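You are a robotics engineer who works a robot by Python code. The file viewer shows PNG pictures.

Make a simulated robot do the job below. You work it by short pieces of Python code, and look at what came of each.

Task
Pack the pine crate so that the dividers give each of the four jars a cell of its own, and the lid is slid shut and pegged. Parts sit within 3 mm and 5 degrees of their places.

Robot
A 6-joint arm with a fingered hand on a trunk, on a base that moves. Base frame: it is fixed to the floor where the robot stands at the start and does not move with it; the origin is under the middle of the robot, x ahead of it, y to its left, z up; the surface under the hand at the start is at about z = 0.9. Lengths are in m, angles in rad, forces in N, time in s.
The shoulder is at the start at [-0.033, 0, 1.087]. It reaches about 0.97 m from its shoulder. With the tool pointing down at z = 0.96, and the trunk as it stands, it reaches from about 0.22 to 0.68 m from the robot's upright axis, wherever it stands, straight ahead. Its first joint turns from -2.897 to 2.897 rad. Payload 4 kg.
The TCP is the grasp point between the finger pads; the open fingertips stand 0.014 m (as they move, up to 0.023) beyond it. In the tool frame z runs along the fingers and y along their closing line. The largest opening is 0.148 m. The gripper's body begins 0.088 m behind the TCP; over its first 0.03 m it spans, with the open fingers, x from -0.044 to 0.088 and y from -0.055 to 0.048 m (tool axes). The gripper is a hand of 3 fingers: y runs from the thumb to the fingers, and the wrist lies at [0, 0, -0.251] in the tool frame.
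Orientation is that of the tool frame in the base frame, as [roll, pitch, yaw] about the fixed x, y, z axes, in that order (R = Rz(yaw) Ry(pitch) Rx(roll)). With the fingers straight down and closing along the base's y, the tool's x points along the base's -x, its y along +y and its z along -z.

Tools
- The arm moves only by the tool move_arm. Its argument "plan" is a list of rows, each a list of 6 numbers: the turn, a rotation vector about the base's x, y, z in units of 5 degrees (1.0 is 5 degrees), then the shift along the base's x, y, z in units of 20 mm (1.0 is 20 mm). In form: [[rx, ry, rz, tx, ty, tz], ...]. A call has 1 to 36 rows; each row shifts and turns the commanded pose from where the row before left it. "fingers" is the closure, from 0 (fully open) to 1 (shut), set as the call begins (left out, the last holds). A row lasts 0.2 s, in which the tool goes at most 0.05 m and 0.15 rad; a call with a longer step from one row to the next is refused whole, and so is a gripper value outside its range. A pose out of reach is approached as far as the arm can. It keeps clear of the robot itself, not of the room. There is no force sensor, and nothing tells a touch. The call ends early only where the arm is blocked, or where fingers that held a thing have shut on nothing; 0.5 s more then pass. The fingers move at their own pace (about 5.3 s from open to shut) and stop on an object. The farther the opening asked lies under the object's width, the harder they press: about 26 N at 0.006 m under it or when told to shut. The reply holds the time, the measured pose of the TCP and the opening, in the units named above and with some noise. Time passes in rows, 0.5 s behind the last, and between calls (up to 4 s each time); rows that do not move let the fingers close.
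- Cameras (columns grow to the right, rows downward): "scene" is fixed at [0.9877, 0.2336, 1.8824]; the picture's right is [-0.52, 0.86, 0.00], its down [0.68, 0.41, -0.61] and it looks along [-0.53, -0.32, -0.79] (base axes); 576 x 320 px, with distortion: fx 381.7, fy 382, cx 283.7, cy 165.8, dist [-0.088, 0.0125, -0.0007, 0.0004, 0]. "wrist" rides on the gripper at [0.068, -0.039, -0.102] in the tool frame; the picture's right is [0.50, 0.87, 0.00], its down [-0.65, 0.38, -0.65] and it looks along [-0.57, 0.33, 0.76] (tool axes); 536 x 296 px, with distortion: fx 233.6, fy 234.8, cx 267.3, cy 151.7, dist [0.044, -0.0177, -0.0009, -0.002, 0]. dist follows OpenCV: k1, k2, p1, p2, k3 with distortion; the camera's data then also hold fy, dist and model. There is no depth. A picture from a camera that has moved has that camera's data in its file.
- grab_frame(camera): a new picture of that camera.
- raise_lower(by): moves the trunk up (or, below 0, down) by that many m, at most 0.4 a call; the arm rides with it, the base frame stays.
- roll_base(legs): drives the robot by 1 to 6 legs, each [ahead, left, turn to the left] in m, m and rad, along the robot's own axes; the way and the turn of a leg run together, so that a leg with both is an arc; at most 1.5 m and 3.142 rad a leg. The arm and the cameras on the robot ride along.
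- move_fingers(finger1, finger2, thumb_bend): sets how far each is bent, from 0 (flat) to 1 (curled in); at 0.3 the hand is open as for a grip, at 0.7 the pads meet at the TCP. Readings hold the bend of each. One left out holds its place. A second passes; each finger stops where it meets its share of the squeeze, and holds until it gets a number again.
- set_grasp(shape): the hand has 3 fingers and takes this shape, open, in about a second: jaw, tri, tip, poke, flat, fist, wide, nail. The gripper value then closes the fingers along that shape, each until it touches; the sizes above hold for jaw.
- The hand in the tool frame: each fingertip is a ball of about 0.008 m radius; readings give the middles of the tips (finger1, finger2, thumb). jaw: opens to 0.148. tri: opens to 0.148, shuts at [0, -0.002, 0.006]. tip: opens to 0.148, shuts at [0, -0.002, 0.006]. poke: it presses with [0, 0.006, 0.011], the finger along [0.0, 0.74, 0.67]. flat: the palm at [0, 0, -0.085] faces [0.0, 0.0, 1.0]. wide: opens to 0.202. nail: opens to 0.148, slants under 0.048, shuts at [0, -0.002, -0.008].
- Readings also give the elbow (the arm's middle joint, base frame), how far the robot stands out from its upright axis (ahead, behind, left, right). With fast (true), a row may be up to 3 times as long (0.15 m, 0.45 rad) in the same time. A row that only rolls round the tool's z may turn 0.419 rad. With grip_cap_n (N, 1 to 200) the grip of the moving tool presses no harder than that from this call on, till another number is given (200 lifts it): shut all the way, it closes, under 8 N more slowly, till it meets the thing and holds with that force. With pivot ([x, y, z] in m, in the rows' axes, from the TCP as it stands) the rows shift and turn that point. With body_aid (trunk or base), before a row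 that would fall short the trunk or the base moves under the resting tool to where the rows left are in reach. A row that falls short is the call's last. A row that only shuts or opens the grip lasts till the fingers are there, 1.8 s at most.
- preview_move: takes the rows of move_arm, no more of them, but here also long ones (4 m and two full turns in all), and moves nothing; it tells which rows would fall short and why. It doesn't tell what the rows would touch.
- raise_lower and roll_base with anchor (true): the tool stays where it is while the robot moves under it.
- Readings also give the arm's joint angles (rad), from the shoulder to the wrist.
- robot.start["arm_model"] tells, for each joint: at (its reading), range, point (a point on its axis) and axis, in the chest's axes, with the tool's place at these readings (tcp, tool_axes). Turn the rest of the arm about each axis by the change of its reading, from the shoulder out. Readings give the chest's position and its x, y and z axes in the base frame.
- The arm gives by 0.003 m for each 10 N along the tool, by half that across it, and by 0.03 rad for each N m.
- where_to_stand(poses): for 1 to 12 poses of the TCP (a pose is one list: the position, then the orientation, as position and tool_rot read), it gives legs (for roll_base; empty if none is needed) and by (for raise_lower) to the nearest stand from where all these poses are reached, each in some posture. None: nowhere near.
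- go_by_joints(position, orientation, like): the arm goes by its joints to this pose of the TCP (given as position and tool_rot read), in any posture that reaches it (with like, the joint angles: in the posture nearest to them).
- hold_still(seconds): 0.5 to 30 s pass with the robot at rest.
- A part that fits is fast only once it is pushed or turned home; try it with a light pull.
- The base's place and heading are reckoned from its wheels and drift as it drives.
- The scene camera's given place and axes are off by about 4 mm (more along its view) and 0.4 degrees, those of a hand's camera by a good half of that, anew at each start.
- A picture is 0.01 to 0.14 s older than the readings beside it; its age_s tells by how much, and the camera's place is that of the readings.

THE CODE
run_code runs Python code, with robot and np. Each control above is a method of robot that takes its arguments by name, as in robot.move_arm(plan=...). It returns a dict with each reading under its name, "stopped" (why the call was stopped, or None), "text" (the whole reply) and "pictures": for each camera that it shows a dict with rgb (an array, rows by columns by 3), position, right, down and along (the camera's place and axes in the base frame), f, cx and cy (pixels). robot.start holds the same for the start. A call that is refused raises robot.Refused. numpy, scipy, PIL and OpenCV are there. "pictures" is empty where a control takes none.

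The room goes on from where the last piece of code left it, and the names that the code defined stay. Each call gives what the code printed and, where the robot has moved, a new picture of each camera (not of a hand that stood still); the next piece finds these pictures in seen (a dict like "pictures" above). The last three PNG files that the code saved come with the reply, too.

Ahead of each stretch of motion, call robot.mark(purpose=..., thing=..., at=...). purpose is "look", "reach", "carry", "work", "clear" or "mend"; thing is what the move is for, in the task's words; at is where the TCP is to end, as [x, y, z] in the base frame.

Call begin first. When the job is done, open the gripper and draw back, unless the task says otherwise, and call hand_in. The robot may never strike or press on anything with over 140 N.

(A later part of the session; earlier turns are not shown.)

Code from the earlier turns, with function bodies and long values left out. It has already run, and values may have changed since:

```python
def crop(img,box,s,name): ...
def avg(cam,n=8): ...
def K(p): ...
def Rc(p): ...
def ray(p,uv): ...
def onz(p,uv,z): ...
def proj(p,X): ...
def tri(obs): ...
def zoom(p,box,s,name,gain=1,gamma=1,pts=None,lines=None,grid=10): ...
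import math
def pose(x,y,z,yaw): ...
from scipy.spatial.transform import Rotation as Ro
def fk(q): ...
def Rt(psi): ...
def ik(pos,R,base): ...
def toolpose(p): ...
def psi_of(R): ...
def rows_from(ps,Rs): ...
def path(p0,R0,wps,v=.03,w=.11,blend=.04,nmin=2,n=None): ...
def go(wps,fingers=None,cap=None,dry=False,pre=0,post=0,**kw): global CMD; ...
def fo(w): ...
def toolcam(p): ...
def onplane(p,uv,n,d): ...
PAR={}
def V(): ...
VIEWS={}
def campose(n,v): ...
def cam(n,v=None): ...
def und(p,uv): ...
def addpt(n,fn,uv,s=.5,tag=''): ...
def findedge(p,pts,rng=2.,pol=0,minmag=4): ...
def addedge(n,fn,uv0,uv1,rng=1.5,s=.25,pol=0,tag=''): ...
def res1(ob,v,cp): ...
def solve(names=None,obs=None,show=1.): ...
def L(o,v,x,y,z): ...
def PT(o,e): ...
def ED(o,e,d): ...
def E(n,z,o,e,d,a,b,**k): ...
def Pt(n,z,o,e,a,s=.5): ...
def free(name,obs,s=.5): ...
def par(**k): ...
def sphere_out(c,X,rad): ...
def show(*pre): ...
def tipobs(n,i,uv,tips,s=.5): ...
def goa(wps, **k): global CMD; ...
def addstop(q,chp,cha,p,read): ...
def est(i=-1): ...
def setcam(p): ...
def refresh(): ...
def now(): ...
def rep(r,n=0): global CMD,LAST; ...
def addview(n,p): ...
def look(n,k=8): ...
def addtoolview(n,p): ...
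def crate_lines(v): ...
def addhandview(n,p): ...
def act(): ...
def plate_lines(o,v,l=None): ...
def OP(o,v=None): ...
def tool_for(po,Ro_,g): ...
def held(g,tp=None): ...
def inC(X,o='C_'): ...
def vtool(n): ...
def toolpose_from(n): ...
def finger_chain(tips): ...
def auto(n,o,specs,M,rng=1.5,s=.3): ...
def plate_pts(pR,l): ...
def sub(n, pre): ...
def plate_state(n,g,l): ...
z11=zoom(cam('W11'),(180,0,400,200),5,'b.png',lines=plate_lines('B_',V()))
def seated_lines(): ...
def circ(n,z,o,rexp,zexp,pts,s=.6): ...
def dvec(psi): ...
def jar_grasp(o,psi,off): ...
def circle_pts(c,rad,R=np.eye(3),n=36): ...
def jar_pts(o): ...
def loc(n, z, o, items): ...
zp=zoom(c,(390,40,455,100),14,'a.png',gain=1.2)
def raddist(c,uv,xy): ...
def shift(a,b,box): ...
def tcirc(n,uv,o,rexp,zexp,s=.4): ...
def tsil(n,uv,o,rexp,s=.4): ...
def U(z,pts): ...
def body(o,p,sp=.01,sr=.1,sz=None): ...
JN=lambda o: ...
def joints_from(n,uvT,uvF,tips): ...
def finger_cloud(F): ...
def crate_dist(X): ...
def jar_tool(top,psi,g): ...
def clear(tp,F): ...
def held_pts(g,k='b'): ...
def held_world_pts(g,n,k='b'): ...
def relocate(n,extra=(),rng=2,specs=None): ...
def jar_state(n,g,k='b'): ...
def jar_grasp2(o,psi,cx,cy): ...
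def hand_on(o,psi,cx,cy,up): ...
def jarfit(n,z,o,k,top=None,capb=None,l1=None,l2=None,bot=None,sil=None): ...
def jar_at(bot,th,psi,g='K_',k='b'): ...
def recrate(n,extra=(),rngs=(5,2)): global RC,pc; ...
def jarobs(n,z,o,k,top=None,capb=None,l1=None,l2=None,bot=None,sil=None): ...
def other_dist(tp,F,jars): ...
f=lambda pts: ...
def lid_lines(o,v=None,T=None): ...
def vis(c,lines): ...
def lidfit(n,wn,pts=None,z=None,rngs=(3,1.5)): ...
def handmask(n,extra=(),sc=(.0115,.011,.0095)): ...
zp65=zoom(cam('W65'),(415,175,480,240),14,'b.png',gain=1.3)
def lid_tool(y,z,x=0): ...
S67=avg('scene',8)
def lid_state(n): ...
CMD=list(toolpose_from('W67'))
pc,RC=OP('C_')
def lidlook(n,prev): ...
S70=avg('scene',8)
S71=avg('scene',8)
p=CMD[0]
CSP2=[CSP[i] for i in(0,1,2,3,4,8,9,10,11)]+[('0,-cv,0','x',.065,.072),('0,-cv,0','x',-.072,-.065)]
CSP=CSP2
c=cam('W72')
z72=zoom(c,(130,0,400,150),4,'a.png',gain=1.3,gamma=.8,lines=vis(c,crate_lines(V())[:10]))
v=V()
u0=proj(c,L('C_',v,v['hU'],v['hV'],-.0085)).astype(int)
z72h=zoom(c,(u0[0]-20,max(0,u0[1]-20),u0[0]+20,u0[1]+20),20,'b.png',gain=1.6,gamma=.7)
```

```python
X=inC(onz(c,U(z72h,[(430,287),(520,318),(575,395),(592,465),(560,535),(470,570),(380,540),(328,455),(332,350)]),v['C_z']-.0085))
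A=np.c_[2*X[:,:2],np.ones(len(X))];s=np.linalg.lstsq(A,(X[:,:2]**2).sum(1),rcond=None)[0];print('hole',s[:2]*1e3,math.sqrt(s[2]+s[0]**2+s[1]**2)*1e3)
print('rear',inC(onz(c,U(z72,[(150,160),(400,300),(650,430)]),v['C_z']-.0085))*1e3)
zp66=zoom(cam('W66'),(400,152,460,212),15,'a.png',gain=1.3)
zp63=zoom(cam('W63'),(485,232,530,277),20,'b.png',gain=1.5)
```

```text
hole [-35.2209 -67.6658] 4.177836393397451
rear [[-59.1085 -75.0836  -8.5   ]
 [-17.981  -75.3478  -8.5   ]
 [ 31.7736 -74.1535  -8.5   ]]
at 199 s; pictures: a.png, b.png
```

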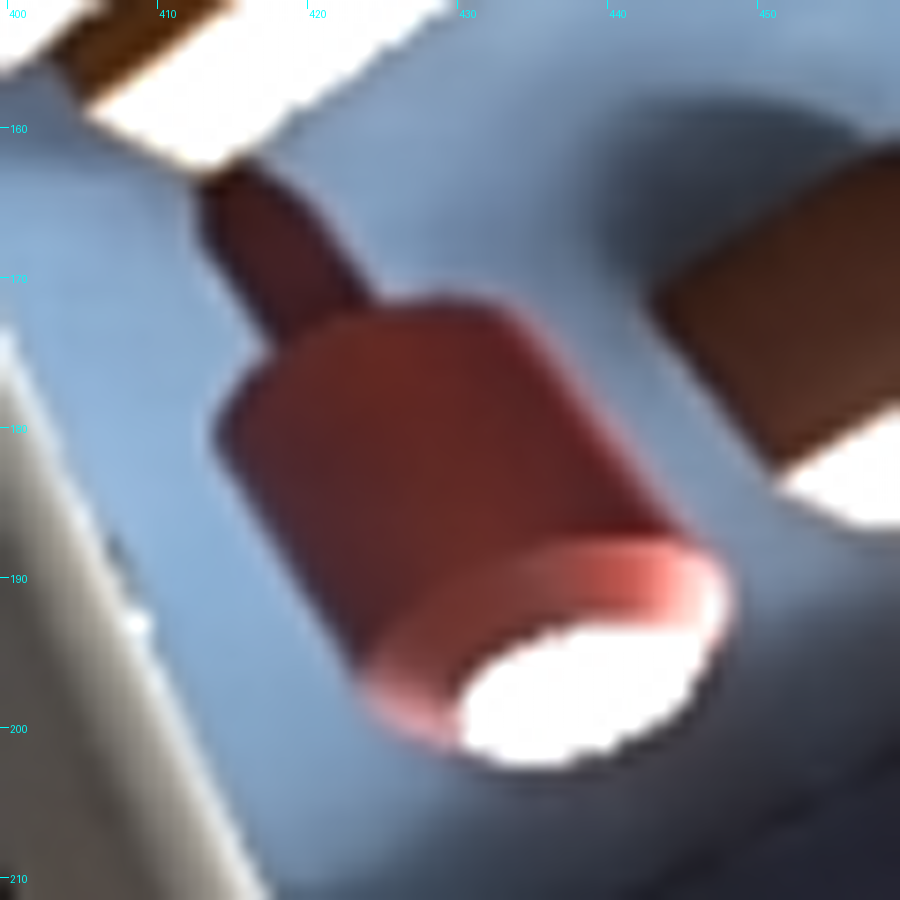

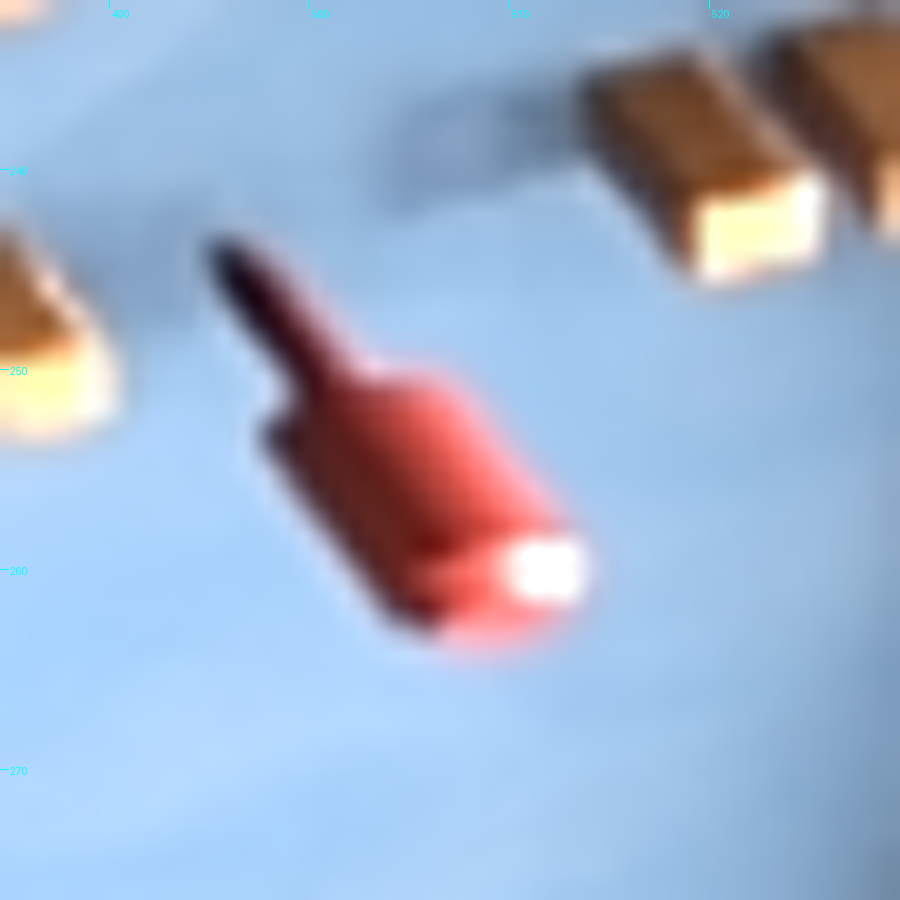

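```python
par(pR=(.009,.002),pF=(.006,.002),pS=(.003,.001),pc1=(.003,.002),pc2=(.019,.005),pH=(.037,.005))
body('Q_',(.703,-.323,.94),sr=.003)
def pegobs(n,z,o,top=None,ch=None,bot=None,sil=None,shank=None,tip=None,s=.4):
    ob=[]
    for pts,re,ze in((top,'pF','0'),(ch,'pR','-pc1'),(bot,'pR','-pc2')):
        if pts: ob.append(tcirc(n,U(z,pts),o,re,ze,s))
    if sil: ob.append(tsil(n,U(z,sil),o,'pR',s))
    if shank: ob.append(tsil(n,U(z,shank),o,'pS',s))
    if tip: ob.append(dict(k='p',n=n,fn=PT(o,'0,0,-pH'),q=und(VIEWS[n],z(*tip))[0],s=.6,tag='tip'))
    return ob
PO=pegobs('W66',zp66,'Q_',top=[(460,712),(500,655),(600,624),(690,632),(705,670),(650,735),(540,766),(475,752)],ch=[(362,685),(430,605),(530,555),(640,536),(715,555),(733,600)],bot=[(215,425),(260,365),(400,302),(470,297)],sil=[(250,510),(320,618),(560,360),(640,470)],shank=[(230,285),(340,245)])
PO+=pegobs('W65',zp65,'Q_',top=[(472,735),(530,680),(640,648),(725,660),(722,700),(640,755),(530,773)],ch=[(376,700),(450,620),(560,572),(670,553),(750,580)],bot=[(200,410),(250,348),(410,286),(490,282)],sil=[(250,500),(340,632),(570,350),(670,485)],shank=[(225,265),(335,215)])
PO+=pegobs('W19',zp,'Q_',top=[(433,545),(470,465),(570,412),(635,430),(648,475),(600,555),(500,602)],ch=[(350,505),(420,400),(530,340),(620,338)],bot=[(218,415),(245,325),(350,252),(430,226)],sil=[(280,520),(550,292)],shank=[(222,322),(305,243)])
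PO+=pegobs('W11',z11,'Q_',tip=(406,697))
solve(JN('Q_')+['pR','pF','pS','pc1','pc2','pH'],PO);show('Q_','p')
v=V();g=OP('Q_')[0]+[0,0,-.003]
robot.mark(purpose="reach",thing="peg",at=g.tolist())
r=goa([(g+[0,0.01,.095],Rt(-82)),(g+[0,0,.028],Rt(-82))],fingers=fo(.034),v=.04,blend=.06)
look('W73')
def peg_pts(o,T=None):
    v=V();p,R=T or OP(o);return sum([circle_pts(p+R[:,2]*z,rr,R,n) for rr,z,n in [(v['pF'],0,16),(v['pR'],-v['pc1'],20),(v['pR'],-v['pc2'],20),(v['pS'],-v['pH']+.003,10)]],[])
z73=zoom(cam('W73'),(235,60,295,130),14,'a.png',gain=1.2,pts=peg_pts('Q_'))
```

```text
rms px 0.32
pR=7.91±0.1 pF=5.30±0.1 pS=2.79±0.2 pc1=2.96±0.2 pc2=19.03±0.2 pH=36.07±0.9 Q_x=703.02±0.1 Q_y=-323.24±0.1 Q_z=939.83±0.1 Q_th=0.00±0.0 Q_rx=-1.67±2.6 Q_ry=0.86±2.9
rows 17 t 202.4 stopped None | pos [ 0.7015 -0.3241  0.9658] err mm [-1.5 -0.8  1. ] mrad [-2.5 -7.   0.7] psi -81.96 tilt [ 0.4  -0.14] | raw-fk [-1.5  0.9 -1.3  2.2  2.6  1.3] w 0.0347 bend [0.61, 0.61, 0.6] tips [[0.0205, 0.0113, 0.0053], [-0.0205, 0.0112, 0.0059], [0.0004, -0.0247, 0.0056]] q [0.213, 0.49, 0.0, 1.464, 0.038, 1.021, -0.368] chest [0.1097, -0.2103, 1.0921]
at 202 s; pictures: scene, wrist, a.png
```

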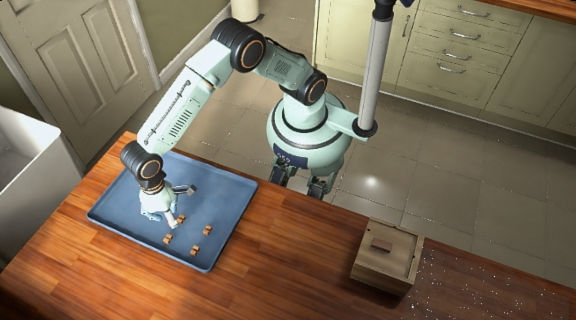

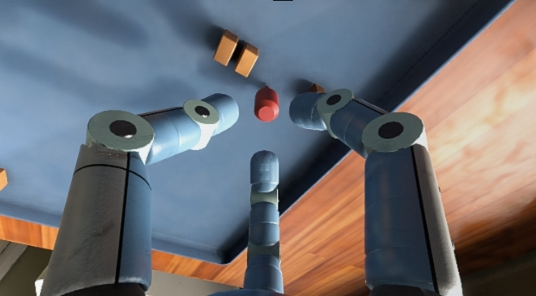

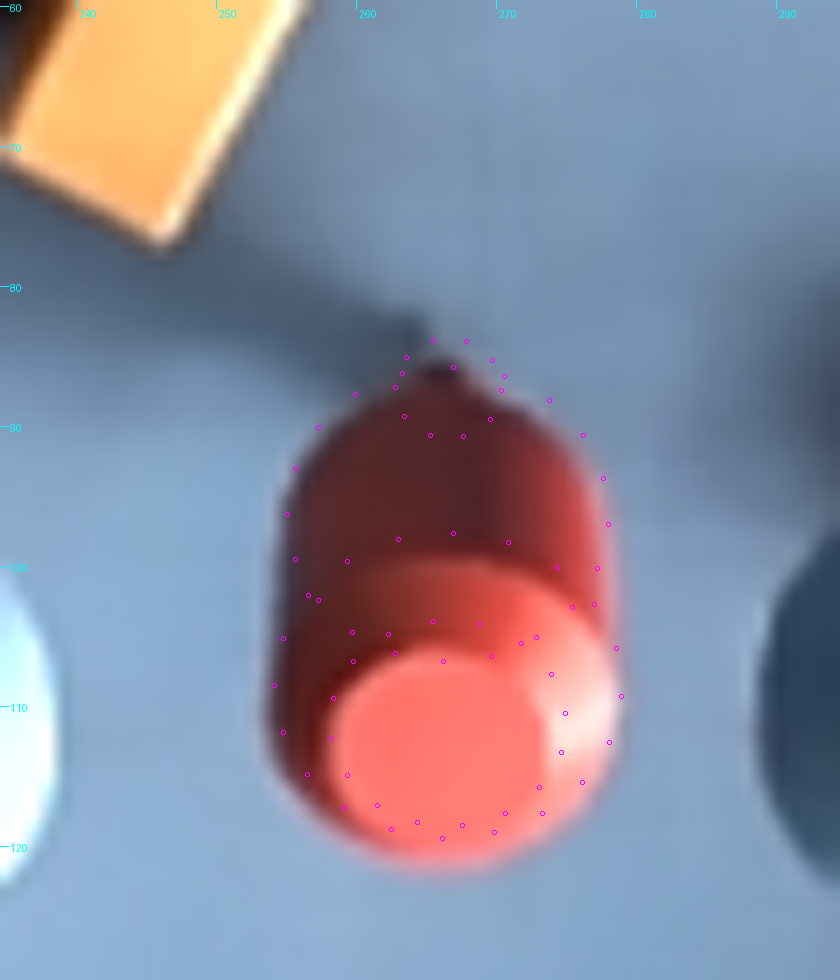

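```python
PAR['Q_z']=[V()['Q_z'],V()['Q_z'],.0005]
solve(['Q_x','Q_y','Q_z'],pegobs('W73',z73,'Q_',ch=[(264,720),(290,810),(360,862),(445,878),(530,858),(595,800),(622,715),(560,580),(450,555)],bot=[(330,432),(560,425)],sil=[(272,600),(617,600)]));show('Q_')
g=OP('Q_')[0]+[0,0,-.0038]
r=goa([(g+[0,0,.01],Rt(-82)),(g,Rt(-82))],v=.008)
look('W74')
z74=zoom(cam('W74'),(205,85,325,185),9,'a.png',gain=1.2,pts=peg_pts('Q_'))
```

```text
res W73 Q_pR-pc1 [0.56 1.06 0.94 0.79 0.67 0.35]
rms px 0.728
Q_x=703.57±0.2 Q_y=-324.16±0.3 Q_z=940.62±0.5 Q_th=0.00±0.0 Q_rx=-1.67±2.6 Q_ry=0.86±2.9
rows 6 t 203.9 stopped None | pos [ 0.7052 -0.3236  0.9368] err mm [ 1.7  0.6 -0. ] mrad [0.2 5.9 2.1] psi -81.88 tilt [-0.34  0.01] | raw-fk [-1.1  1.2 -0.8  1.9  2.8 -0.5] w 0.0347 bend [0.61, 0.61, 0.6] tips [[0.0205, 0.0113, 0.0053], [-0.0205, 0.0112, 0.0059], [0.0004, -0.0247, 0.0056]] q [0.209, 0.543, 0.0, 1.459, 0.038, 0.986, -0.367] chest [0.1097, -0.2103, 1.0921]
at 204 s; pictures: scene, wrist, a.png
```

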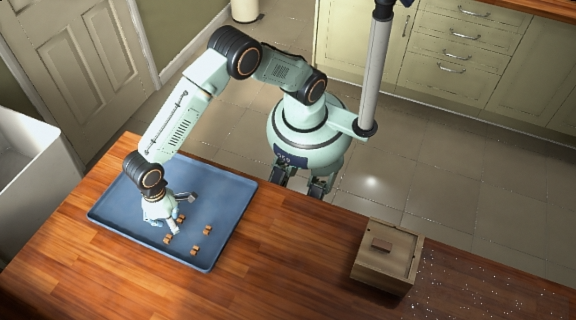

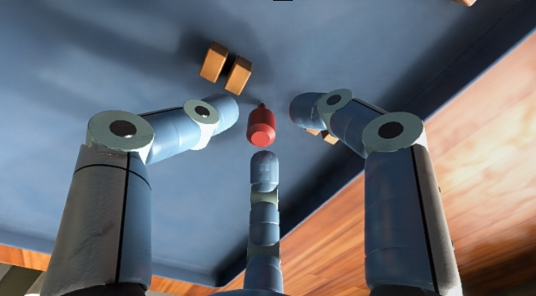

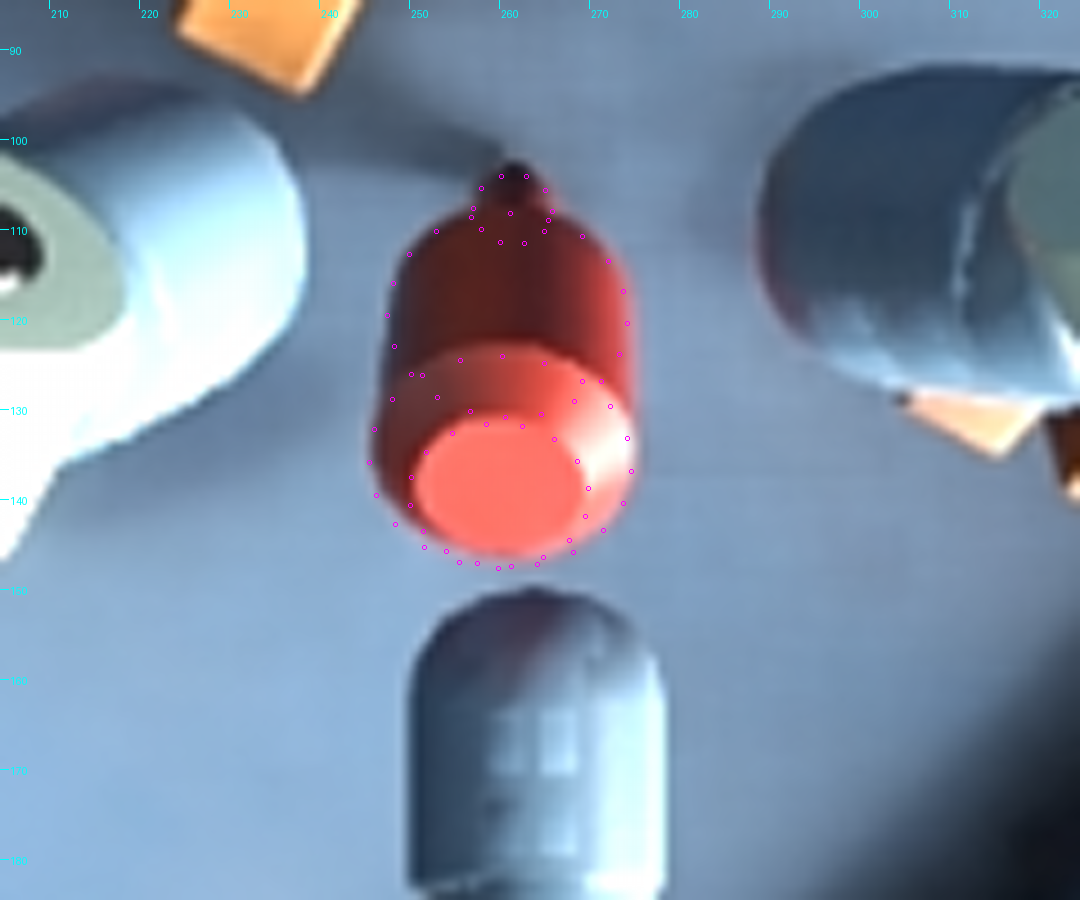

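```python
r=go([(CMD[0]+[-.001,-.0001,-.0003],None)],fingers=1,cap=10,n=1,post=4)
look('W75');addhandview('WH75',W75)
z75=zoom(cam('W75'),(215,85,315,175),10,'a.png',gain=1.2,pts=peg_pts('Q_'))
```

```text
rows 5 t 205.4 stopped None | pos [ 0.7029 -0.3227  0.9363] err mm [ 0.4  1.5 -0.2] mrad [2.2 7.5 1.9] psi -81.89 tilt [-0.43  0.13] | raw-fk [-0.1  0.8 -0.5  2.7 -0.4  0.7] w 0.015 bend [0.68, 0.68, 0.66] tips [[0.0117, 0.0065, 0.0051], [-0.0126, 0.0066, 0.0047], [-0.0003, -0.0135, 0.0047]] q [0.209, 0.539, 0.0, 1.468, 0.04, 0.983, -0.368] chest [0.1096, -0.2103, 1.0921]
at 205 s; pictures: scene, wrist, a.png
```

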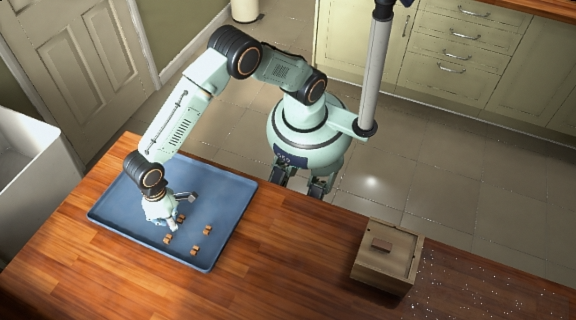

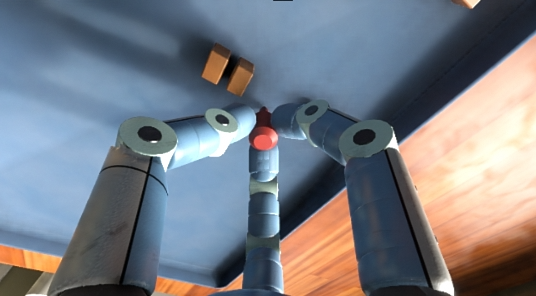

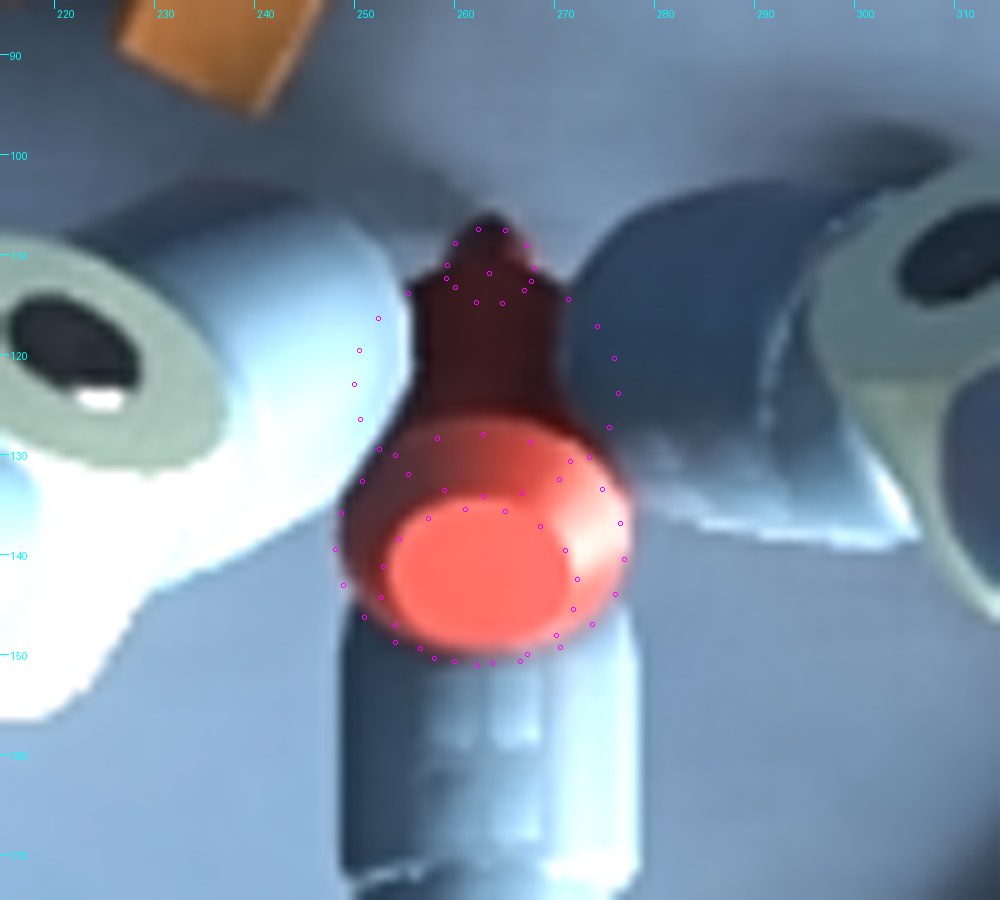

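```python
print(now()); print(CMD)
print(V()['Q_'] if 'Q_' in V() else [k for k in V() if k.startswith('Q')])
```

```text
(array([ 0.7029, -0.3227,  0.9363]), array([[-0.141 ,  0.99  , -0.0075],
       [ 0.99  ,  0.1411,  0.0022],
       [ 0.0032, -0.0071, -1.    ]]))
[array([ 0.7026, -0.3243,  0.9365]), array([[-0.1392,  0.9903,  0.    ],
       [ 0.9903,  0.1392,  0.    ],
       [ 0.    ,  0.    , -1.    ]])]
['Q_x', 'Q_y', 'Q_z', 'Q_th', 'Q_rx', 'Q_ry']
at 205 s; pictures: none, as the robot has not moved
```

```python
v=V()
print({k:round(v[k],4) for k in v if k.startswith('p') and len(k)<=3}, {k:round(v[k],4) for k in v if k.startswith('C_') or k.startswith('Q_')})
print([ (k,round(v[k],4)) for k in v if not (k[0]=='W' or k[0]=='S') and '_' not in k])
pc,RC=OP('C_')
HW=pc+RC@np.array([-.0352,-.0677,-.0085]);print(HW)
print(LAST['joint angles'])
S=avg('scene',6)
zoom(S,(0,0,576,320),2,'a.png',grid=50,pts=[HW])
zoom(W75,(0,0,536,296),2,'b.png',grid=50)
```

```text
{'pR': np.float64(0.0079), 'pF': np.float64(0.0053), 'pS': np.float64(0.0028), 'pc1': np.float64(0.003), 'pc2': np.float64(0.019), 'pH': np.float64(0.0361)} {'C_x': np.float64(0.4907), 'C_y': np.float64(0.2482), 'C_z': np.float64(0.9953), 'C_th': np.float64(0.128), 'Q_x': np.float64(0.7036), 'Q_y': np.float64(-0.3242), 'Q_z': np.float64(0.9406), 'Q_th': 0.0, 'Q_rx': np.float64(-0.0017), 'Q_ry': np.float64(0.0009)}
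[('hx', np.float64(0.0027)), ('hy', np.float64(0.0005)), ('hz', np.float64(0.0003)), ('ha', np.float64(-0.0001)), ('hb', np.float64(-0.0043)), ('hc', np.float64(-0.0014)), ('sx', np.float64(-0.0022)), ('sy', np.float64(0.0017)), ('sz', np.float64(-0.0098)), ('sa', np.float64(-0.0004)), ('sb', np.float64(-0.001)), ('sc', np.float64(-0.0008)), ('dx', np.float64(0.0006)), ('dy', np.float64(-0.002)), ('dth', np.float64(0.0012)), ('t2', np.float64(0.0018)), ('dH', np.float64(0.0501)), ('ch', np.float64(0.0019)), ('f1x', np.float64(0.6326)), ('f1y', np.float64(-0.3982)), ('f1z', np.float64(0.904)), ('f2x', np.float64(0.5721)), ('f2y', np.float64(-0.3772)), ('f2z', np.float64(0.9077)), ('f3x', np.float64(0.5653)), ('f3y', np.float64(-0.33)), ('f3z', np.float64(0.9069)), ('f4x', np.float64(0.6812)), ('f4y', np.float64(-0.3065)), ('f4z', np.float64(0.9115)), ('nw', np.float64(0.0052)), ('cu', np.float64(0.073)), ('cv', np.float64(0.075)), ('ciu', np.float64(0.0641)), ('cvp', np.float64(0.0579)), ('cvm', np.float64(0.058)), ('clow', np.float64(0.0123)), ('cH', np.float64(0.0962)), ('cfl', np.float64(0.0903)), ('sU', np.float64(-0.0004)), ('sV', np.float64(-0.006)), ('hU', np.float64(-0.0363)), ('hV', np.float64(-0.0679)), ('tz', np.float64(0.8992)), ('gw', np.float64(0.0022)), ('trz', np.float64(0.9035)), ('bR', np.float64(0.0283)), ('bC', np.float64(0.021)), ('bH', np.float64(0.0732)), ('bc', np.float64(0.0158)), ('mR', np.float64(0.0209)), ('mC', 0.0179), ('mH', np.float64(0.0725)), ('mc', np.float64(0.015)), ('M1x', np.float64(0.5273)), ('M1y', np.float64(-0.5149)), ('M2x', np.float64(0.6513)), ('M2y', np.float64(-0.5383)), ('R2x', np.float64(0.7271)), ('R2y', np.float64(-0.5236)), ('R1x', np.float64(0.6775)), ('R1y', np.float64(-0.432)), ('Tx', np.float64(0.676)), ('Ty', np.float64(-0.4325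)), ('bF', np.float64(0.0205)), ('bL', np.float64(0.0293)), ('bl1', np.float64(0.0346)), ('bl2', np.float64(0.0607)), ('bB', np.float64(0.0287)), ('P1x', np.float64(0.5196)), ('P1y', np.float64(0.2758)), ('P1z', np.float64(0.9759)), ('P1th', 0.0), ('P1rx', np.float64(0.0003)), ('P1ry', np.float64(-0.0)), ('P2x', np.float64(0.4376)), ('P2y', np.float64(0.267)), ('P2z', np.float64(1.0113)), ('P2th', 0.0), ('P2rx', np.float64(0.0629)), ('P2ry', np.float64(-0.4722)), ('mF', 0.0176), ('mL', np.float64(0.0223)), ('ml1', np.float64(0.0345)), ('ml2', np.float64(0.0619)), ('mB', np.float64(0.0221)), ('P3x', np.float64(0.5262)), ('P3y', np.float64(0.2212)), ('P3z', np.float64(0.977)), ('P3th', 0.0), ('P3rx', np.float64(0.0117)), ('P3ry', np.float64(0.0088)), ('lu', np.float64(0.0671)), ('lvp', np.float64(0.0662)), ('lvm', 0.066), ('lbv', np.float64(0.0082)), ('lt', np.float64(0.002)), ('kx', np.float64(-0.0004)), ('kw', np.float64(0.0104)), ('k0', np.float64(0.008)), ('k1', np.float64(-0.0412)), ('kh', np.float64(0.0163)), ('lhU', np.float64(-0.0359)), ('lhV', np.float64(-0.0586)), ('pR', np.float64(0.0079)), ('pF', np.float64(0.0053)), ('pS', np.float64(0.0028)), ('pc1', np.float64(0.003)), ('pc2', np.float64(0.019)), ('pH', np.float64(0.0361))]
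[0.4644 0.1765 0.9868]
[0.209, 0.539, 0.0, 1.468, 0.04, 0.983, -0.368]
at 205 s; pictures: a.png, b.png
```

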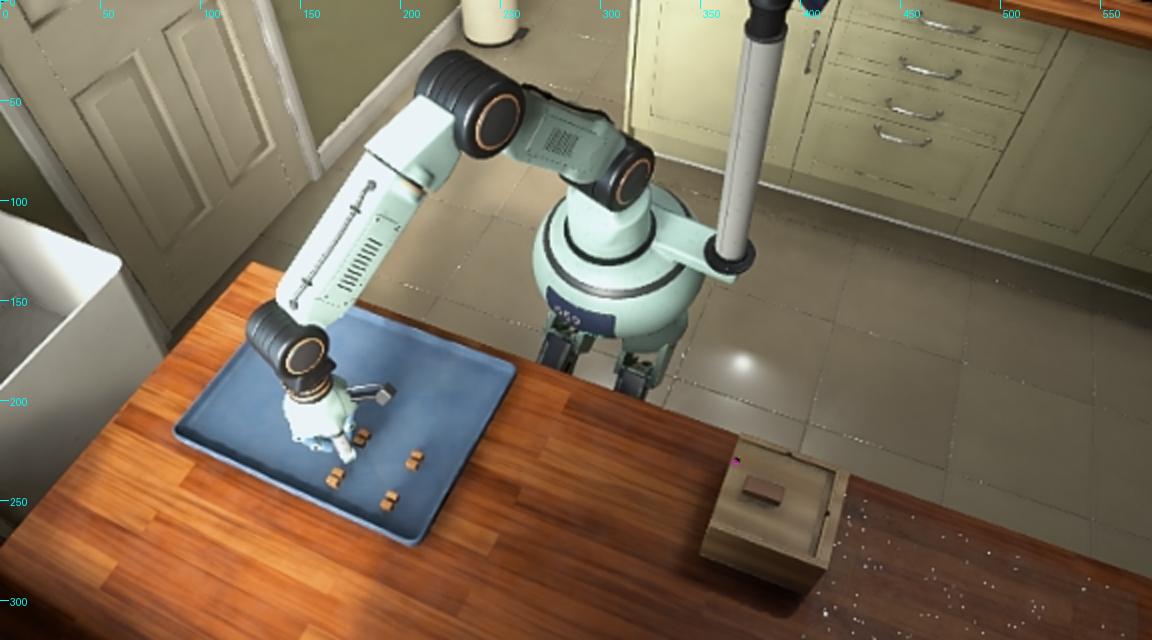

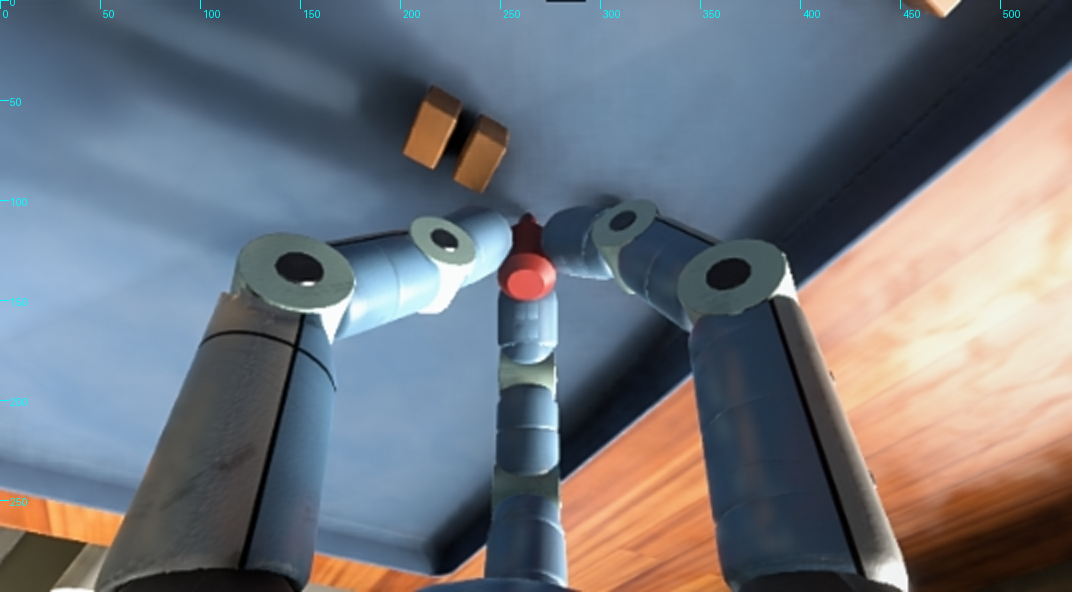

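```python
print(LAST['fingertips'])
tgt=np.array([HW[0],HW[1],HW[2]+.0325+.010])
wps=[(CMD[0]+[0,0,.13],None),(np.r_[tgt[:2],1.085],Rt(-45)),(tgt,Rt(-45))]
go(wps,dry=True,v=.036,blend=[.08,.04])
rows,_,_=path(CMD[0],CMD[1],wps,v=.036,blend=[.08,.04]);print(np.round(rows,2))
```

```text
[[0.0117, 0.0065, 0.0051], [-0.0126, 0.0066, 0.0047], [-0.0003, -0.0135, 0.0047]]
22 every row is in reach
fingertips at the last pose, as now bent (base frame): [[0.463, 0.189, 1.024], [0.478, 0.172, 1.024], [0.456, 0.167, 1.024]]
[[ 0.    0.    0.    0.    0.    0.36]
 [ 0.    0.    0.    0.    0.    1.07]
 [ 0.    0.    0.01 -0.02  0.03  1.77]
 [ 0.    0.    0.13 -0.21  0.44  1.69]
 [ 0.   -0.    0.33 -0.54  1.13  1.22]
 [-0.    0.    0.45 -0.73  1.53  0.48]
 [-0.    0.    0.47 -0.76  1.6   0.08]
 [ 0.   -0.    0.47 -0.76  1.6   0.06]
 [ 0.    0.    0.47 -0.76  1.6   0.06]
 [-0.    0.    0.47 -0.76  1.6   0.06]
 [-0.   -0.    0.47 -0.76  1.6   0.06]
 [ 0.    0.    0.47 -0.76  1.6   0.06]
 [ 0.    0.    0.47 -0.76  1.6   0.06]
 [-0.    0.    0.47 -0.76  1.6   0.06]
 [ 0.   -0.    0.47 -0.76  1.6   0.06]
 [-0.    0.    0.47 -0.76  1.6   0.06]
 [-0.    0.    0.47 -0.76  1.6   0.06]
 [ 0.    0.    0.47 -0.76  1.6   0.06]
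 [ 0.   -0.    0.47 -0.76  1.6  -0.04]
 [ 0.    0.    0.3  -0.49  1.03 -1.22]
 [-0.   -0.    0.02 -0.03  0.06 -1.06]
 [ 0.    0.    0.    0.    0.   -0.36]]
at 205 s; pictures: scene, wrist
```

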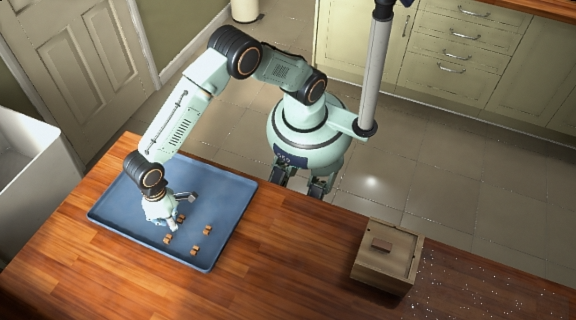

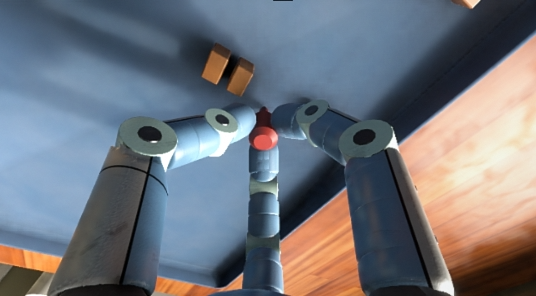

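```python
robot.mark(purpose="carry",thing="peg",at=[float(HW[0]),float(HW[1]),1.002])
wps=[(CMD[0]+[0,0,.13],None),(np.r_[tgt[:2],1.085],Rt(-45)),(tgt,Rt(-45))]
rows,p,R=path(CMD[0]+[0,0,.007],CMD[1],wps,v=.031,blend=[.08,.045])
rows=[[0,0,0,0,0,.12],[0,0,0,0,0,.23]]+rows
r=robot.move_arm(plan=rows);CMD=[p,R];rep(r,len(rows))
look('W76');addhandview('WH76',W76)
zoom(W76,(0,0,536,296),2,'a.png',grid=50)
z76=zoom(W76,(215,70,315,160),10,'b.png')
```

```text
rows 27 t 211.3 stopped None | pos [0.4659 0.1757 1.0279] err mm [ 1.5 -0.8 -1.5] mrad [0.9 6.2 2.6] psi -44.85 tilt [-0.36  0.05] | raw-fk [-0.6  0.6 -1.4 -2.2  2.4  0.1] w 0.0141 bend [0.67, 0.68, 0.66] tips [[0.0124, 0.0059, 0.0067], [-0.0104, 0.0059, 0.0052], [-0.0003, -0.0135, 0.0047]] q [-0.918, 0.314, 0.0, 1.663, -0.141, 1.073, 0.194] chest [0.1096, -0.2104, 1.0921]
at 211 s; pictures: scene, wrist, a.png, b.png
```

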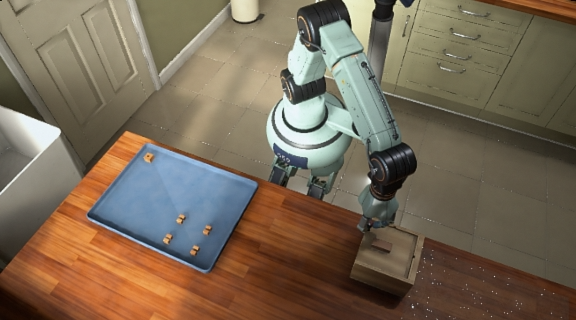

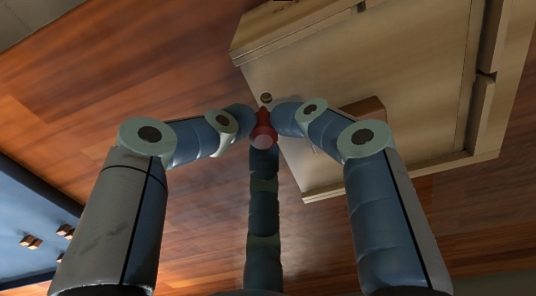

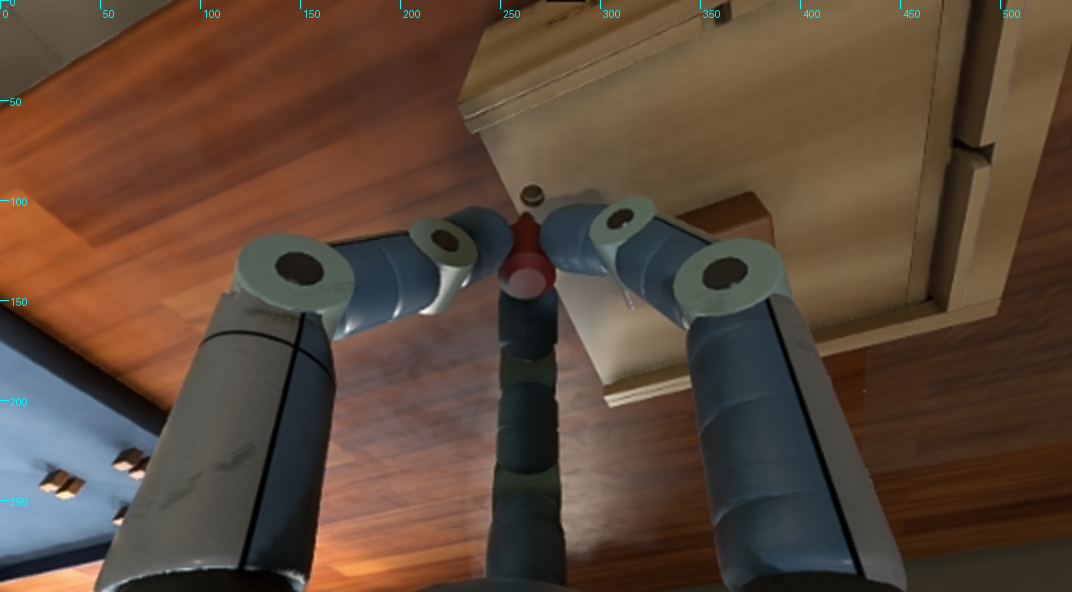

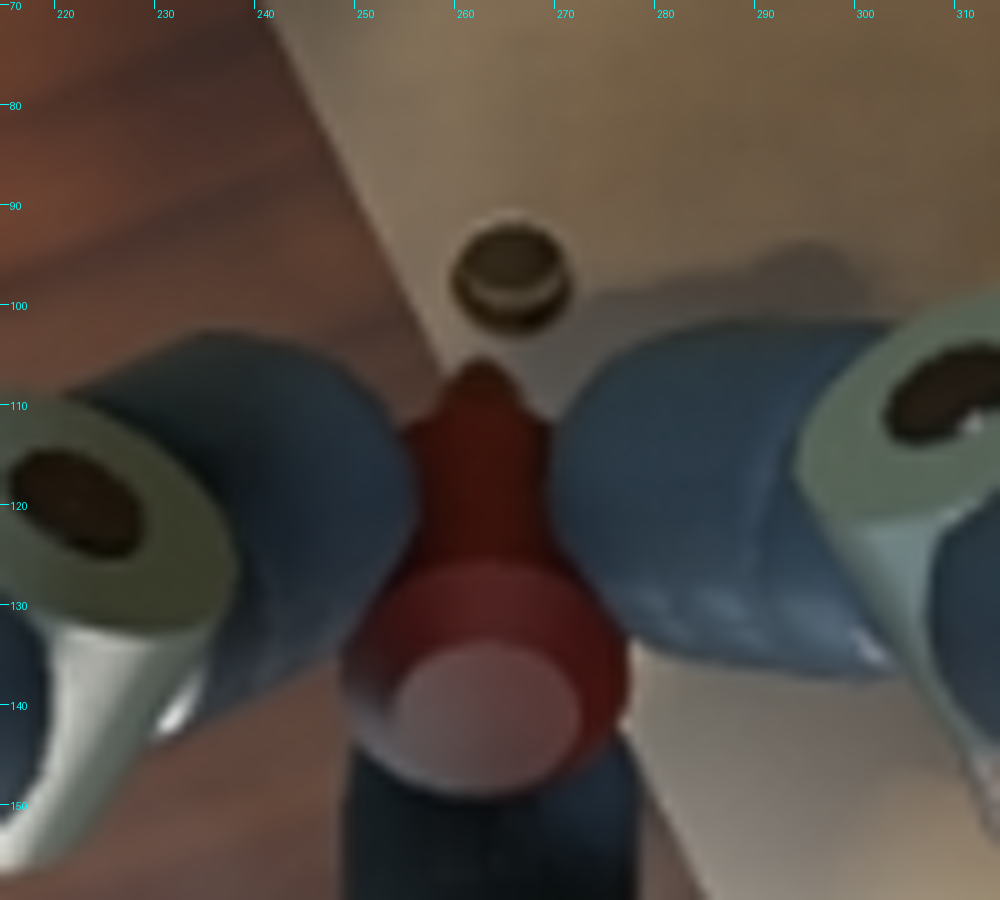

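```python
recrate('W76')
z76=zoom(W76,(235,85,295,155),14,'a.png',gain=1.6,gamma=.8)
zb=zoom(W75,(235,85,295,155),14,'b.png',gain=1.2,gamma=.8,pts=None)
zoom(dict(W76,**cam('W76')),(200,0,536,220),3,'c.png',gain=1.3,lines=vis(cam('W76'),crate_lines(V())),grid=50)
```

```text
W76 C_ edges 11
rms px 0.303
W76 C_ edges 10
rms px 0.28
C_x=490.20±0.3 C_y=249.73±0.3 C_z=995.33±0.4 C_th=136.44±1.6 W76x=-0.00±0.3 W76y=-0.52±0.2 W76z=0.61±0.2 W76a=0.25±0.6 W76b=-0.34±0.7 W76c=-0.29±0.7
at 211 s; pictures: a.png, b.png, c.png
```

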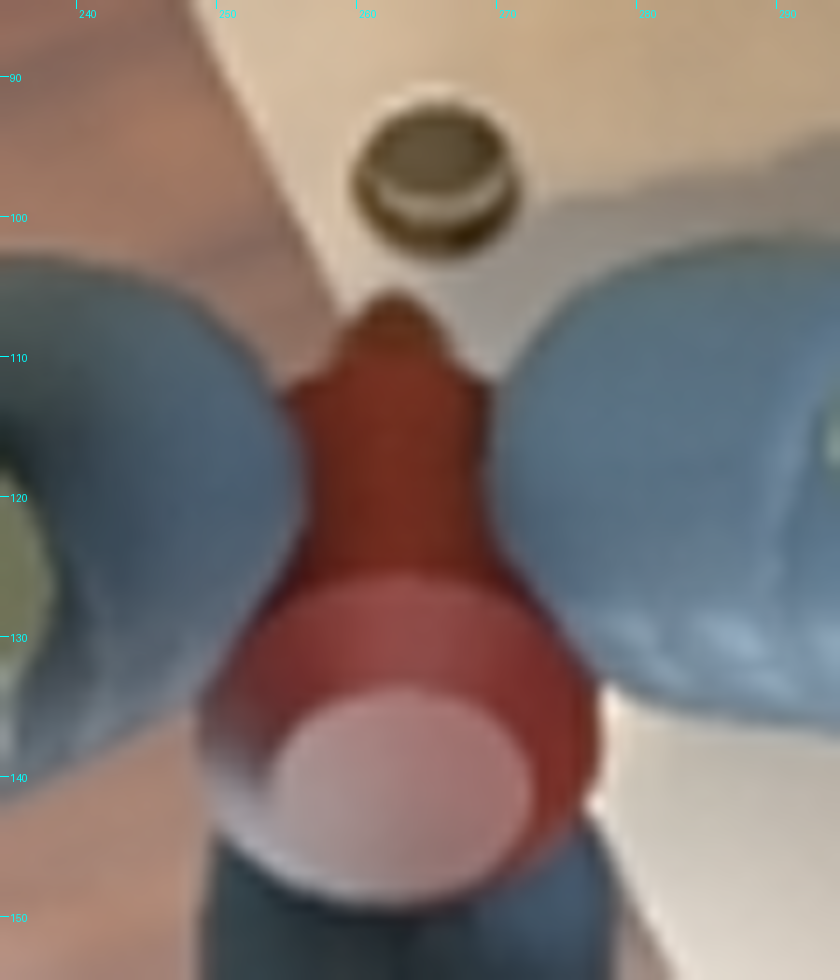

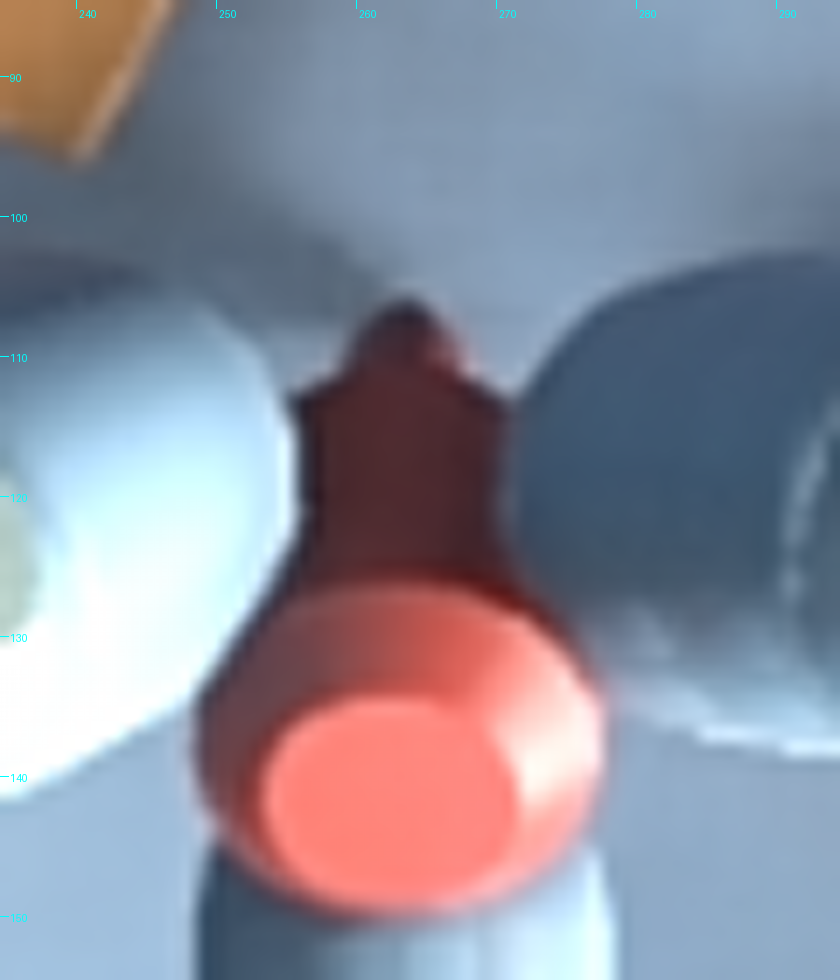

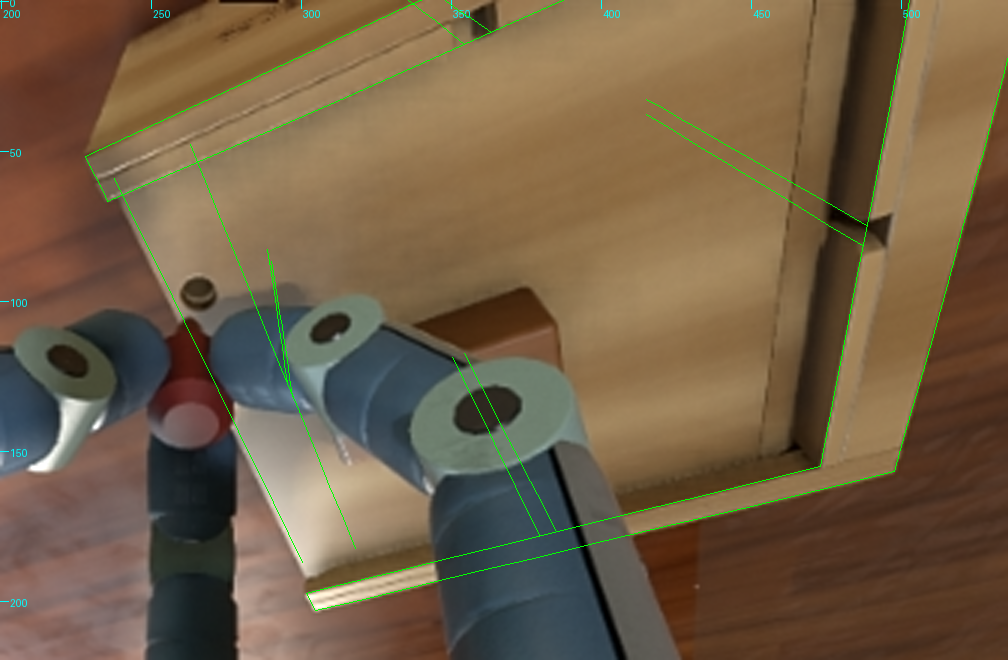

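```python
c=cam('W76')
hp=np.array([onz(c,z76(*q),pc[2]-.0085) for q in [(353,182),(521,185),(437,101),(437,259),(378,127),(497,128),(380,238),(495,240)]])
from scipy.optimize import least_squares
f=least_squares(lambda x:np.linalg.norm(hp[:,:2]-x[:2],axis=1)-x[2],[*hp[:,:2].mean(0),.004]);print(f.x,f.fun*1e3)
H76=np.r_[f.x[:2],pc[2]-.0085];print('hole in crate',inC(H76)*1e3)
body('QH_',[0,0,.004],sr=.1,sz=.003)
ob=pegobs('WH76',z76,'QH_',top=[(272,795),(535,790),(405,688),(400,902),(310,720),(500,722),(495,868)],ch=[(197,735),(605,735),(405,575),(280,612),(530,615),(585,805),(225,812)],bot=[(290,392),(320,378),(455,375),(490,388)],tip=(395,295))
solve(JN('QH_'),ob);show('QH_')
tp=toolpose_from('W76');print(tp[0],now()[0])
pp,Rp=held('QH_',tp);print('top',pp,'axis',Rp[:,2],'tip',pp-Rp[:,2]*.0361,'hole',H76,'hole-tip',(H76-(pp-Rp[:,2]*.0361))*1e3)
# same measure for the picture at the tray, where the peg stood upright
body('QG_',[0,0,.004],sr=.1,sz=.003)
ob2=pegobs('WH75',zb,'QG_',top=[(262,800),(522,800),(392,695),(392,908),(300,728),(487,730),(300,877)],ch=[(194,745),(606,740),(400,581),(280,616),(530,622),(585,812),(220,818)],bot=[(300,397),(330,382),(475,380),(505,398)],tip=(407,303))
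solve(JN('QG_'),ob2);show('QG_')
zoom(dict(W76,**cam('WH76')),(235,85,295,155),14,'a.png',gain=1.6,gamma=.8,pts=peg_pts('QH_'))
```

```text
[0.4641 0.1771 0.0041] [-0.0117 -0.0478  0.1218  0.     -0.0615 -0.0554  0.0034  0.0511]
hole in crate [-35.722  -68.3759  -8.5   ]
  res WH76 tip [-0.1   1.62]
rms px 0.459
QH_x=1.03±0.3 QH_y=-1.79±0.6 QH_z=1.86±0.9 QH_th=0.00±0.0 QH_rx=-12.77±11.5 QH_ry=25.94±10.5
[0.4659 0.1757 1.027 ] [0.4659 0.1757 1.0279]
top [0.4679 0.1751 1.0289] axis [0.0158 0.0268 0.9995] tip [0.4673 0.1742 0.9928] hole [0.4641 0.1771 0.9868] hole-tip [-3.1872  2.954  -5.9684]
  res WH75 tip [0.19 1.33]
rms px 0.466
QG_x=0.70±0.3 QG_y=-1.67±0.6 QG_z=2.71±0.9 QG_th=0.00±0.0 QG_rx=1.52±11.5 QG_ry=1.91±10.4
at 211 s; pictures: a.png
```

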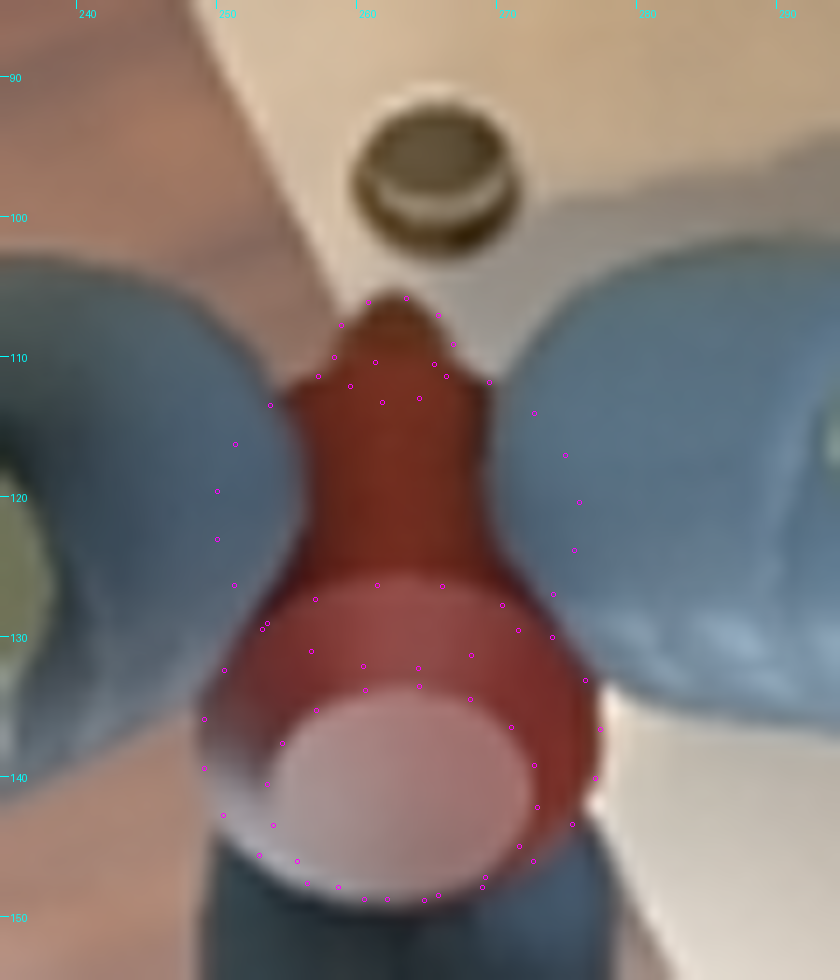

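```python
def pegfit(n,z,o,zc=.0036,**k):
    body(o,[0,0,zc],sr=.1,sz=.0001)
    solve(JN(o),pegobs(n,z,o,**k));show(o)
pegfit('WH76',z76,'QH_',top=[(272,795),(535,790),(405,688),(400,902),(310,720),(500,722),(495,868)],ch=[(197,735),(605,735),(405,575),(280,612),(530,615),(585,805),(225,812)],bot=[(290,392),(320,378),(455,375),(490,388)],tip=(395,295))
pp,Rp=held('QH_',tp);tip=pp-Rp[:,2]*.0361;print('top',pp,'axis',Rp[:,2],'hole-tip',(H76-tip)*1e3)
rv=np.cross(Rp[:,2],[0,0,1])*.7;dR=Ro.from_rotvec(rv).as_matrix()
newtip=H76+[0,0,.0005]
newtcp=newtip+dR@(tp[0]-tip)
d=newtcp-tp[0];print(d*1e3,rv*1e3)
go([(CMD[0]+[d[0],d[1],d[2]*.5],dR@CMD[1]),(CMD[0]+d,None)],n=3,blend=.002)
look('W77');addhandview('WH77',W77);relocate('W77')
z77=zoom(W77,(235,85,295,155),14,'a.png',gain=1.6,gamma=.8)
```

```text
res WH76 tip [-0.09  1.83]
rms px 0.528
QH_x=0.43±0.1 QH_y=-0.69±0.1 QH_z=3.58±0.1 QH_th=0.00±0.0 QH_rx=-22.21±10.6 QH_ry=19.61±10.0
top [0.4667 0.1755 1.0306] axis [0.0047 0.029  0.9996] hole-tip [-2.3943  2.691  -7.6975]
[-2.5005  2.0307 -7.1814] [20.3048 -3.2675  0.    ]
rows 3 t 212.2 stopped None | pos [0.4628 0.1784 1.0213] err mm [ 0.8 -0.2 -0.9] mrad [-5.2  2.4  3.3] psi -44.81 tilt [0.04 0.86] | raw-fk [-0.1  0.6 -0.4 -0.4  1.7 -0.2] w 0.0141 bend [0.67, 0.68, 0.66] tips [[0.0124, 0.0059, 0.0067], [-0.0104, 0.0059, 0.0052], [-0.0003, -0.0135, 0.0047]] q [-0.923, 0.312, 0.0, 1.688, -0.141, 1.035, 0.201] chest [0.1096, -0.2103, 1.0921]
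W77 C_ edges 11
  res W77 C_-cu,0,0y [ 0.89 -0.17]
  res W77 C_0,-cv,0x [0.71 0.75]
rms px 0.336
W77x=0.36±0.1 W77y=-0.01±0.1 W77z=0.18±0.1 W77a=-0.32±0.6 W77b=0.25±0.6 W77c=0.44±0.6
at 212 s; pictures: scene, wrist, a.png
```

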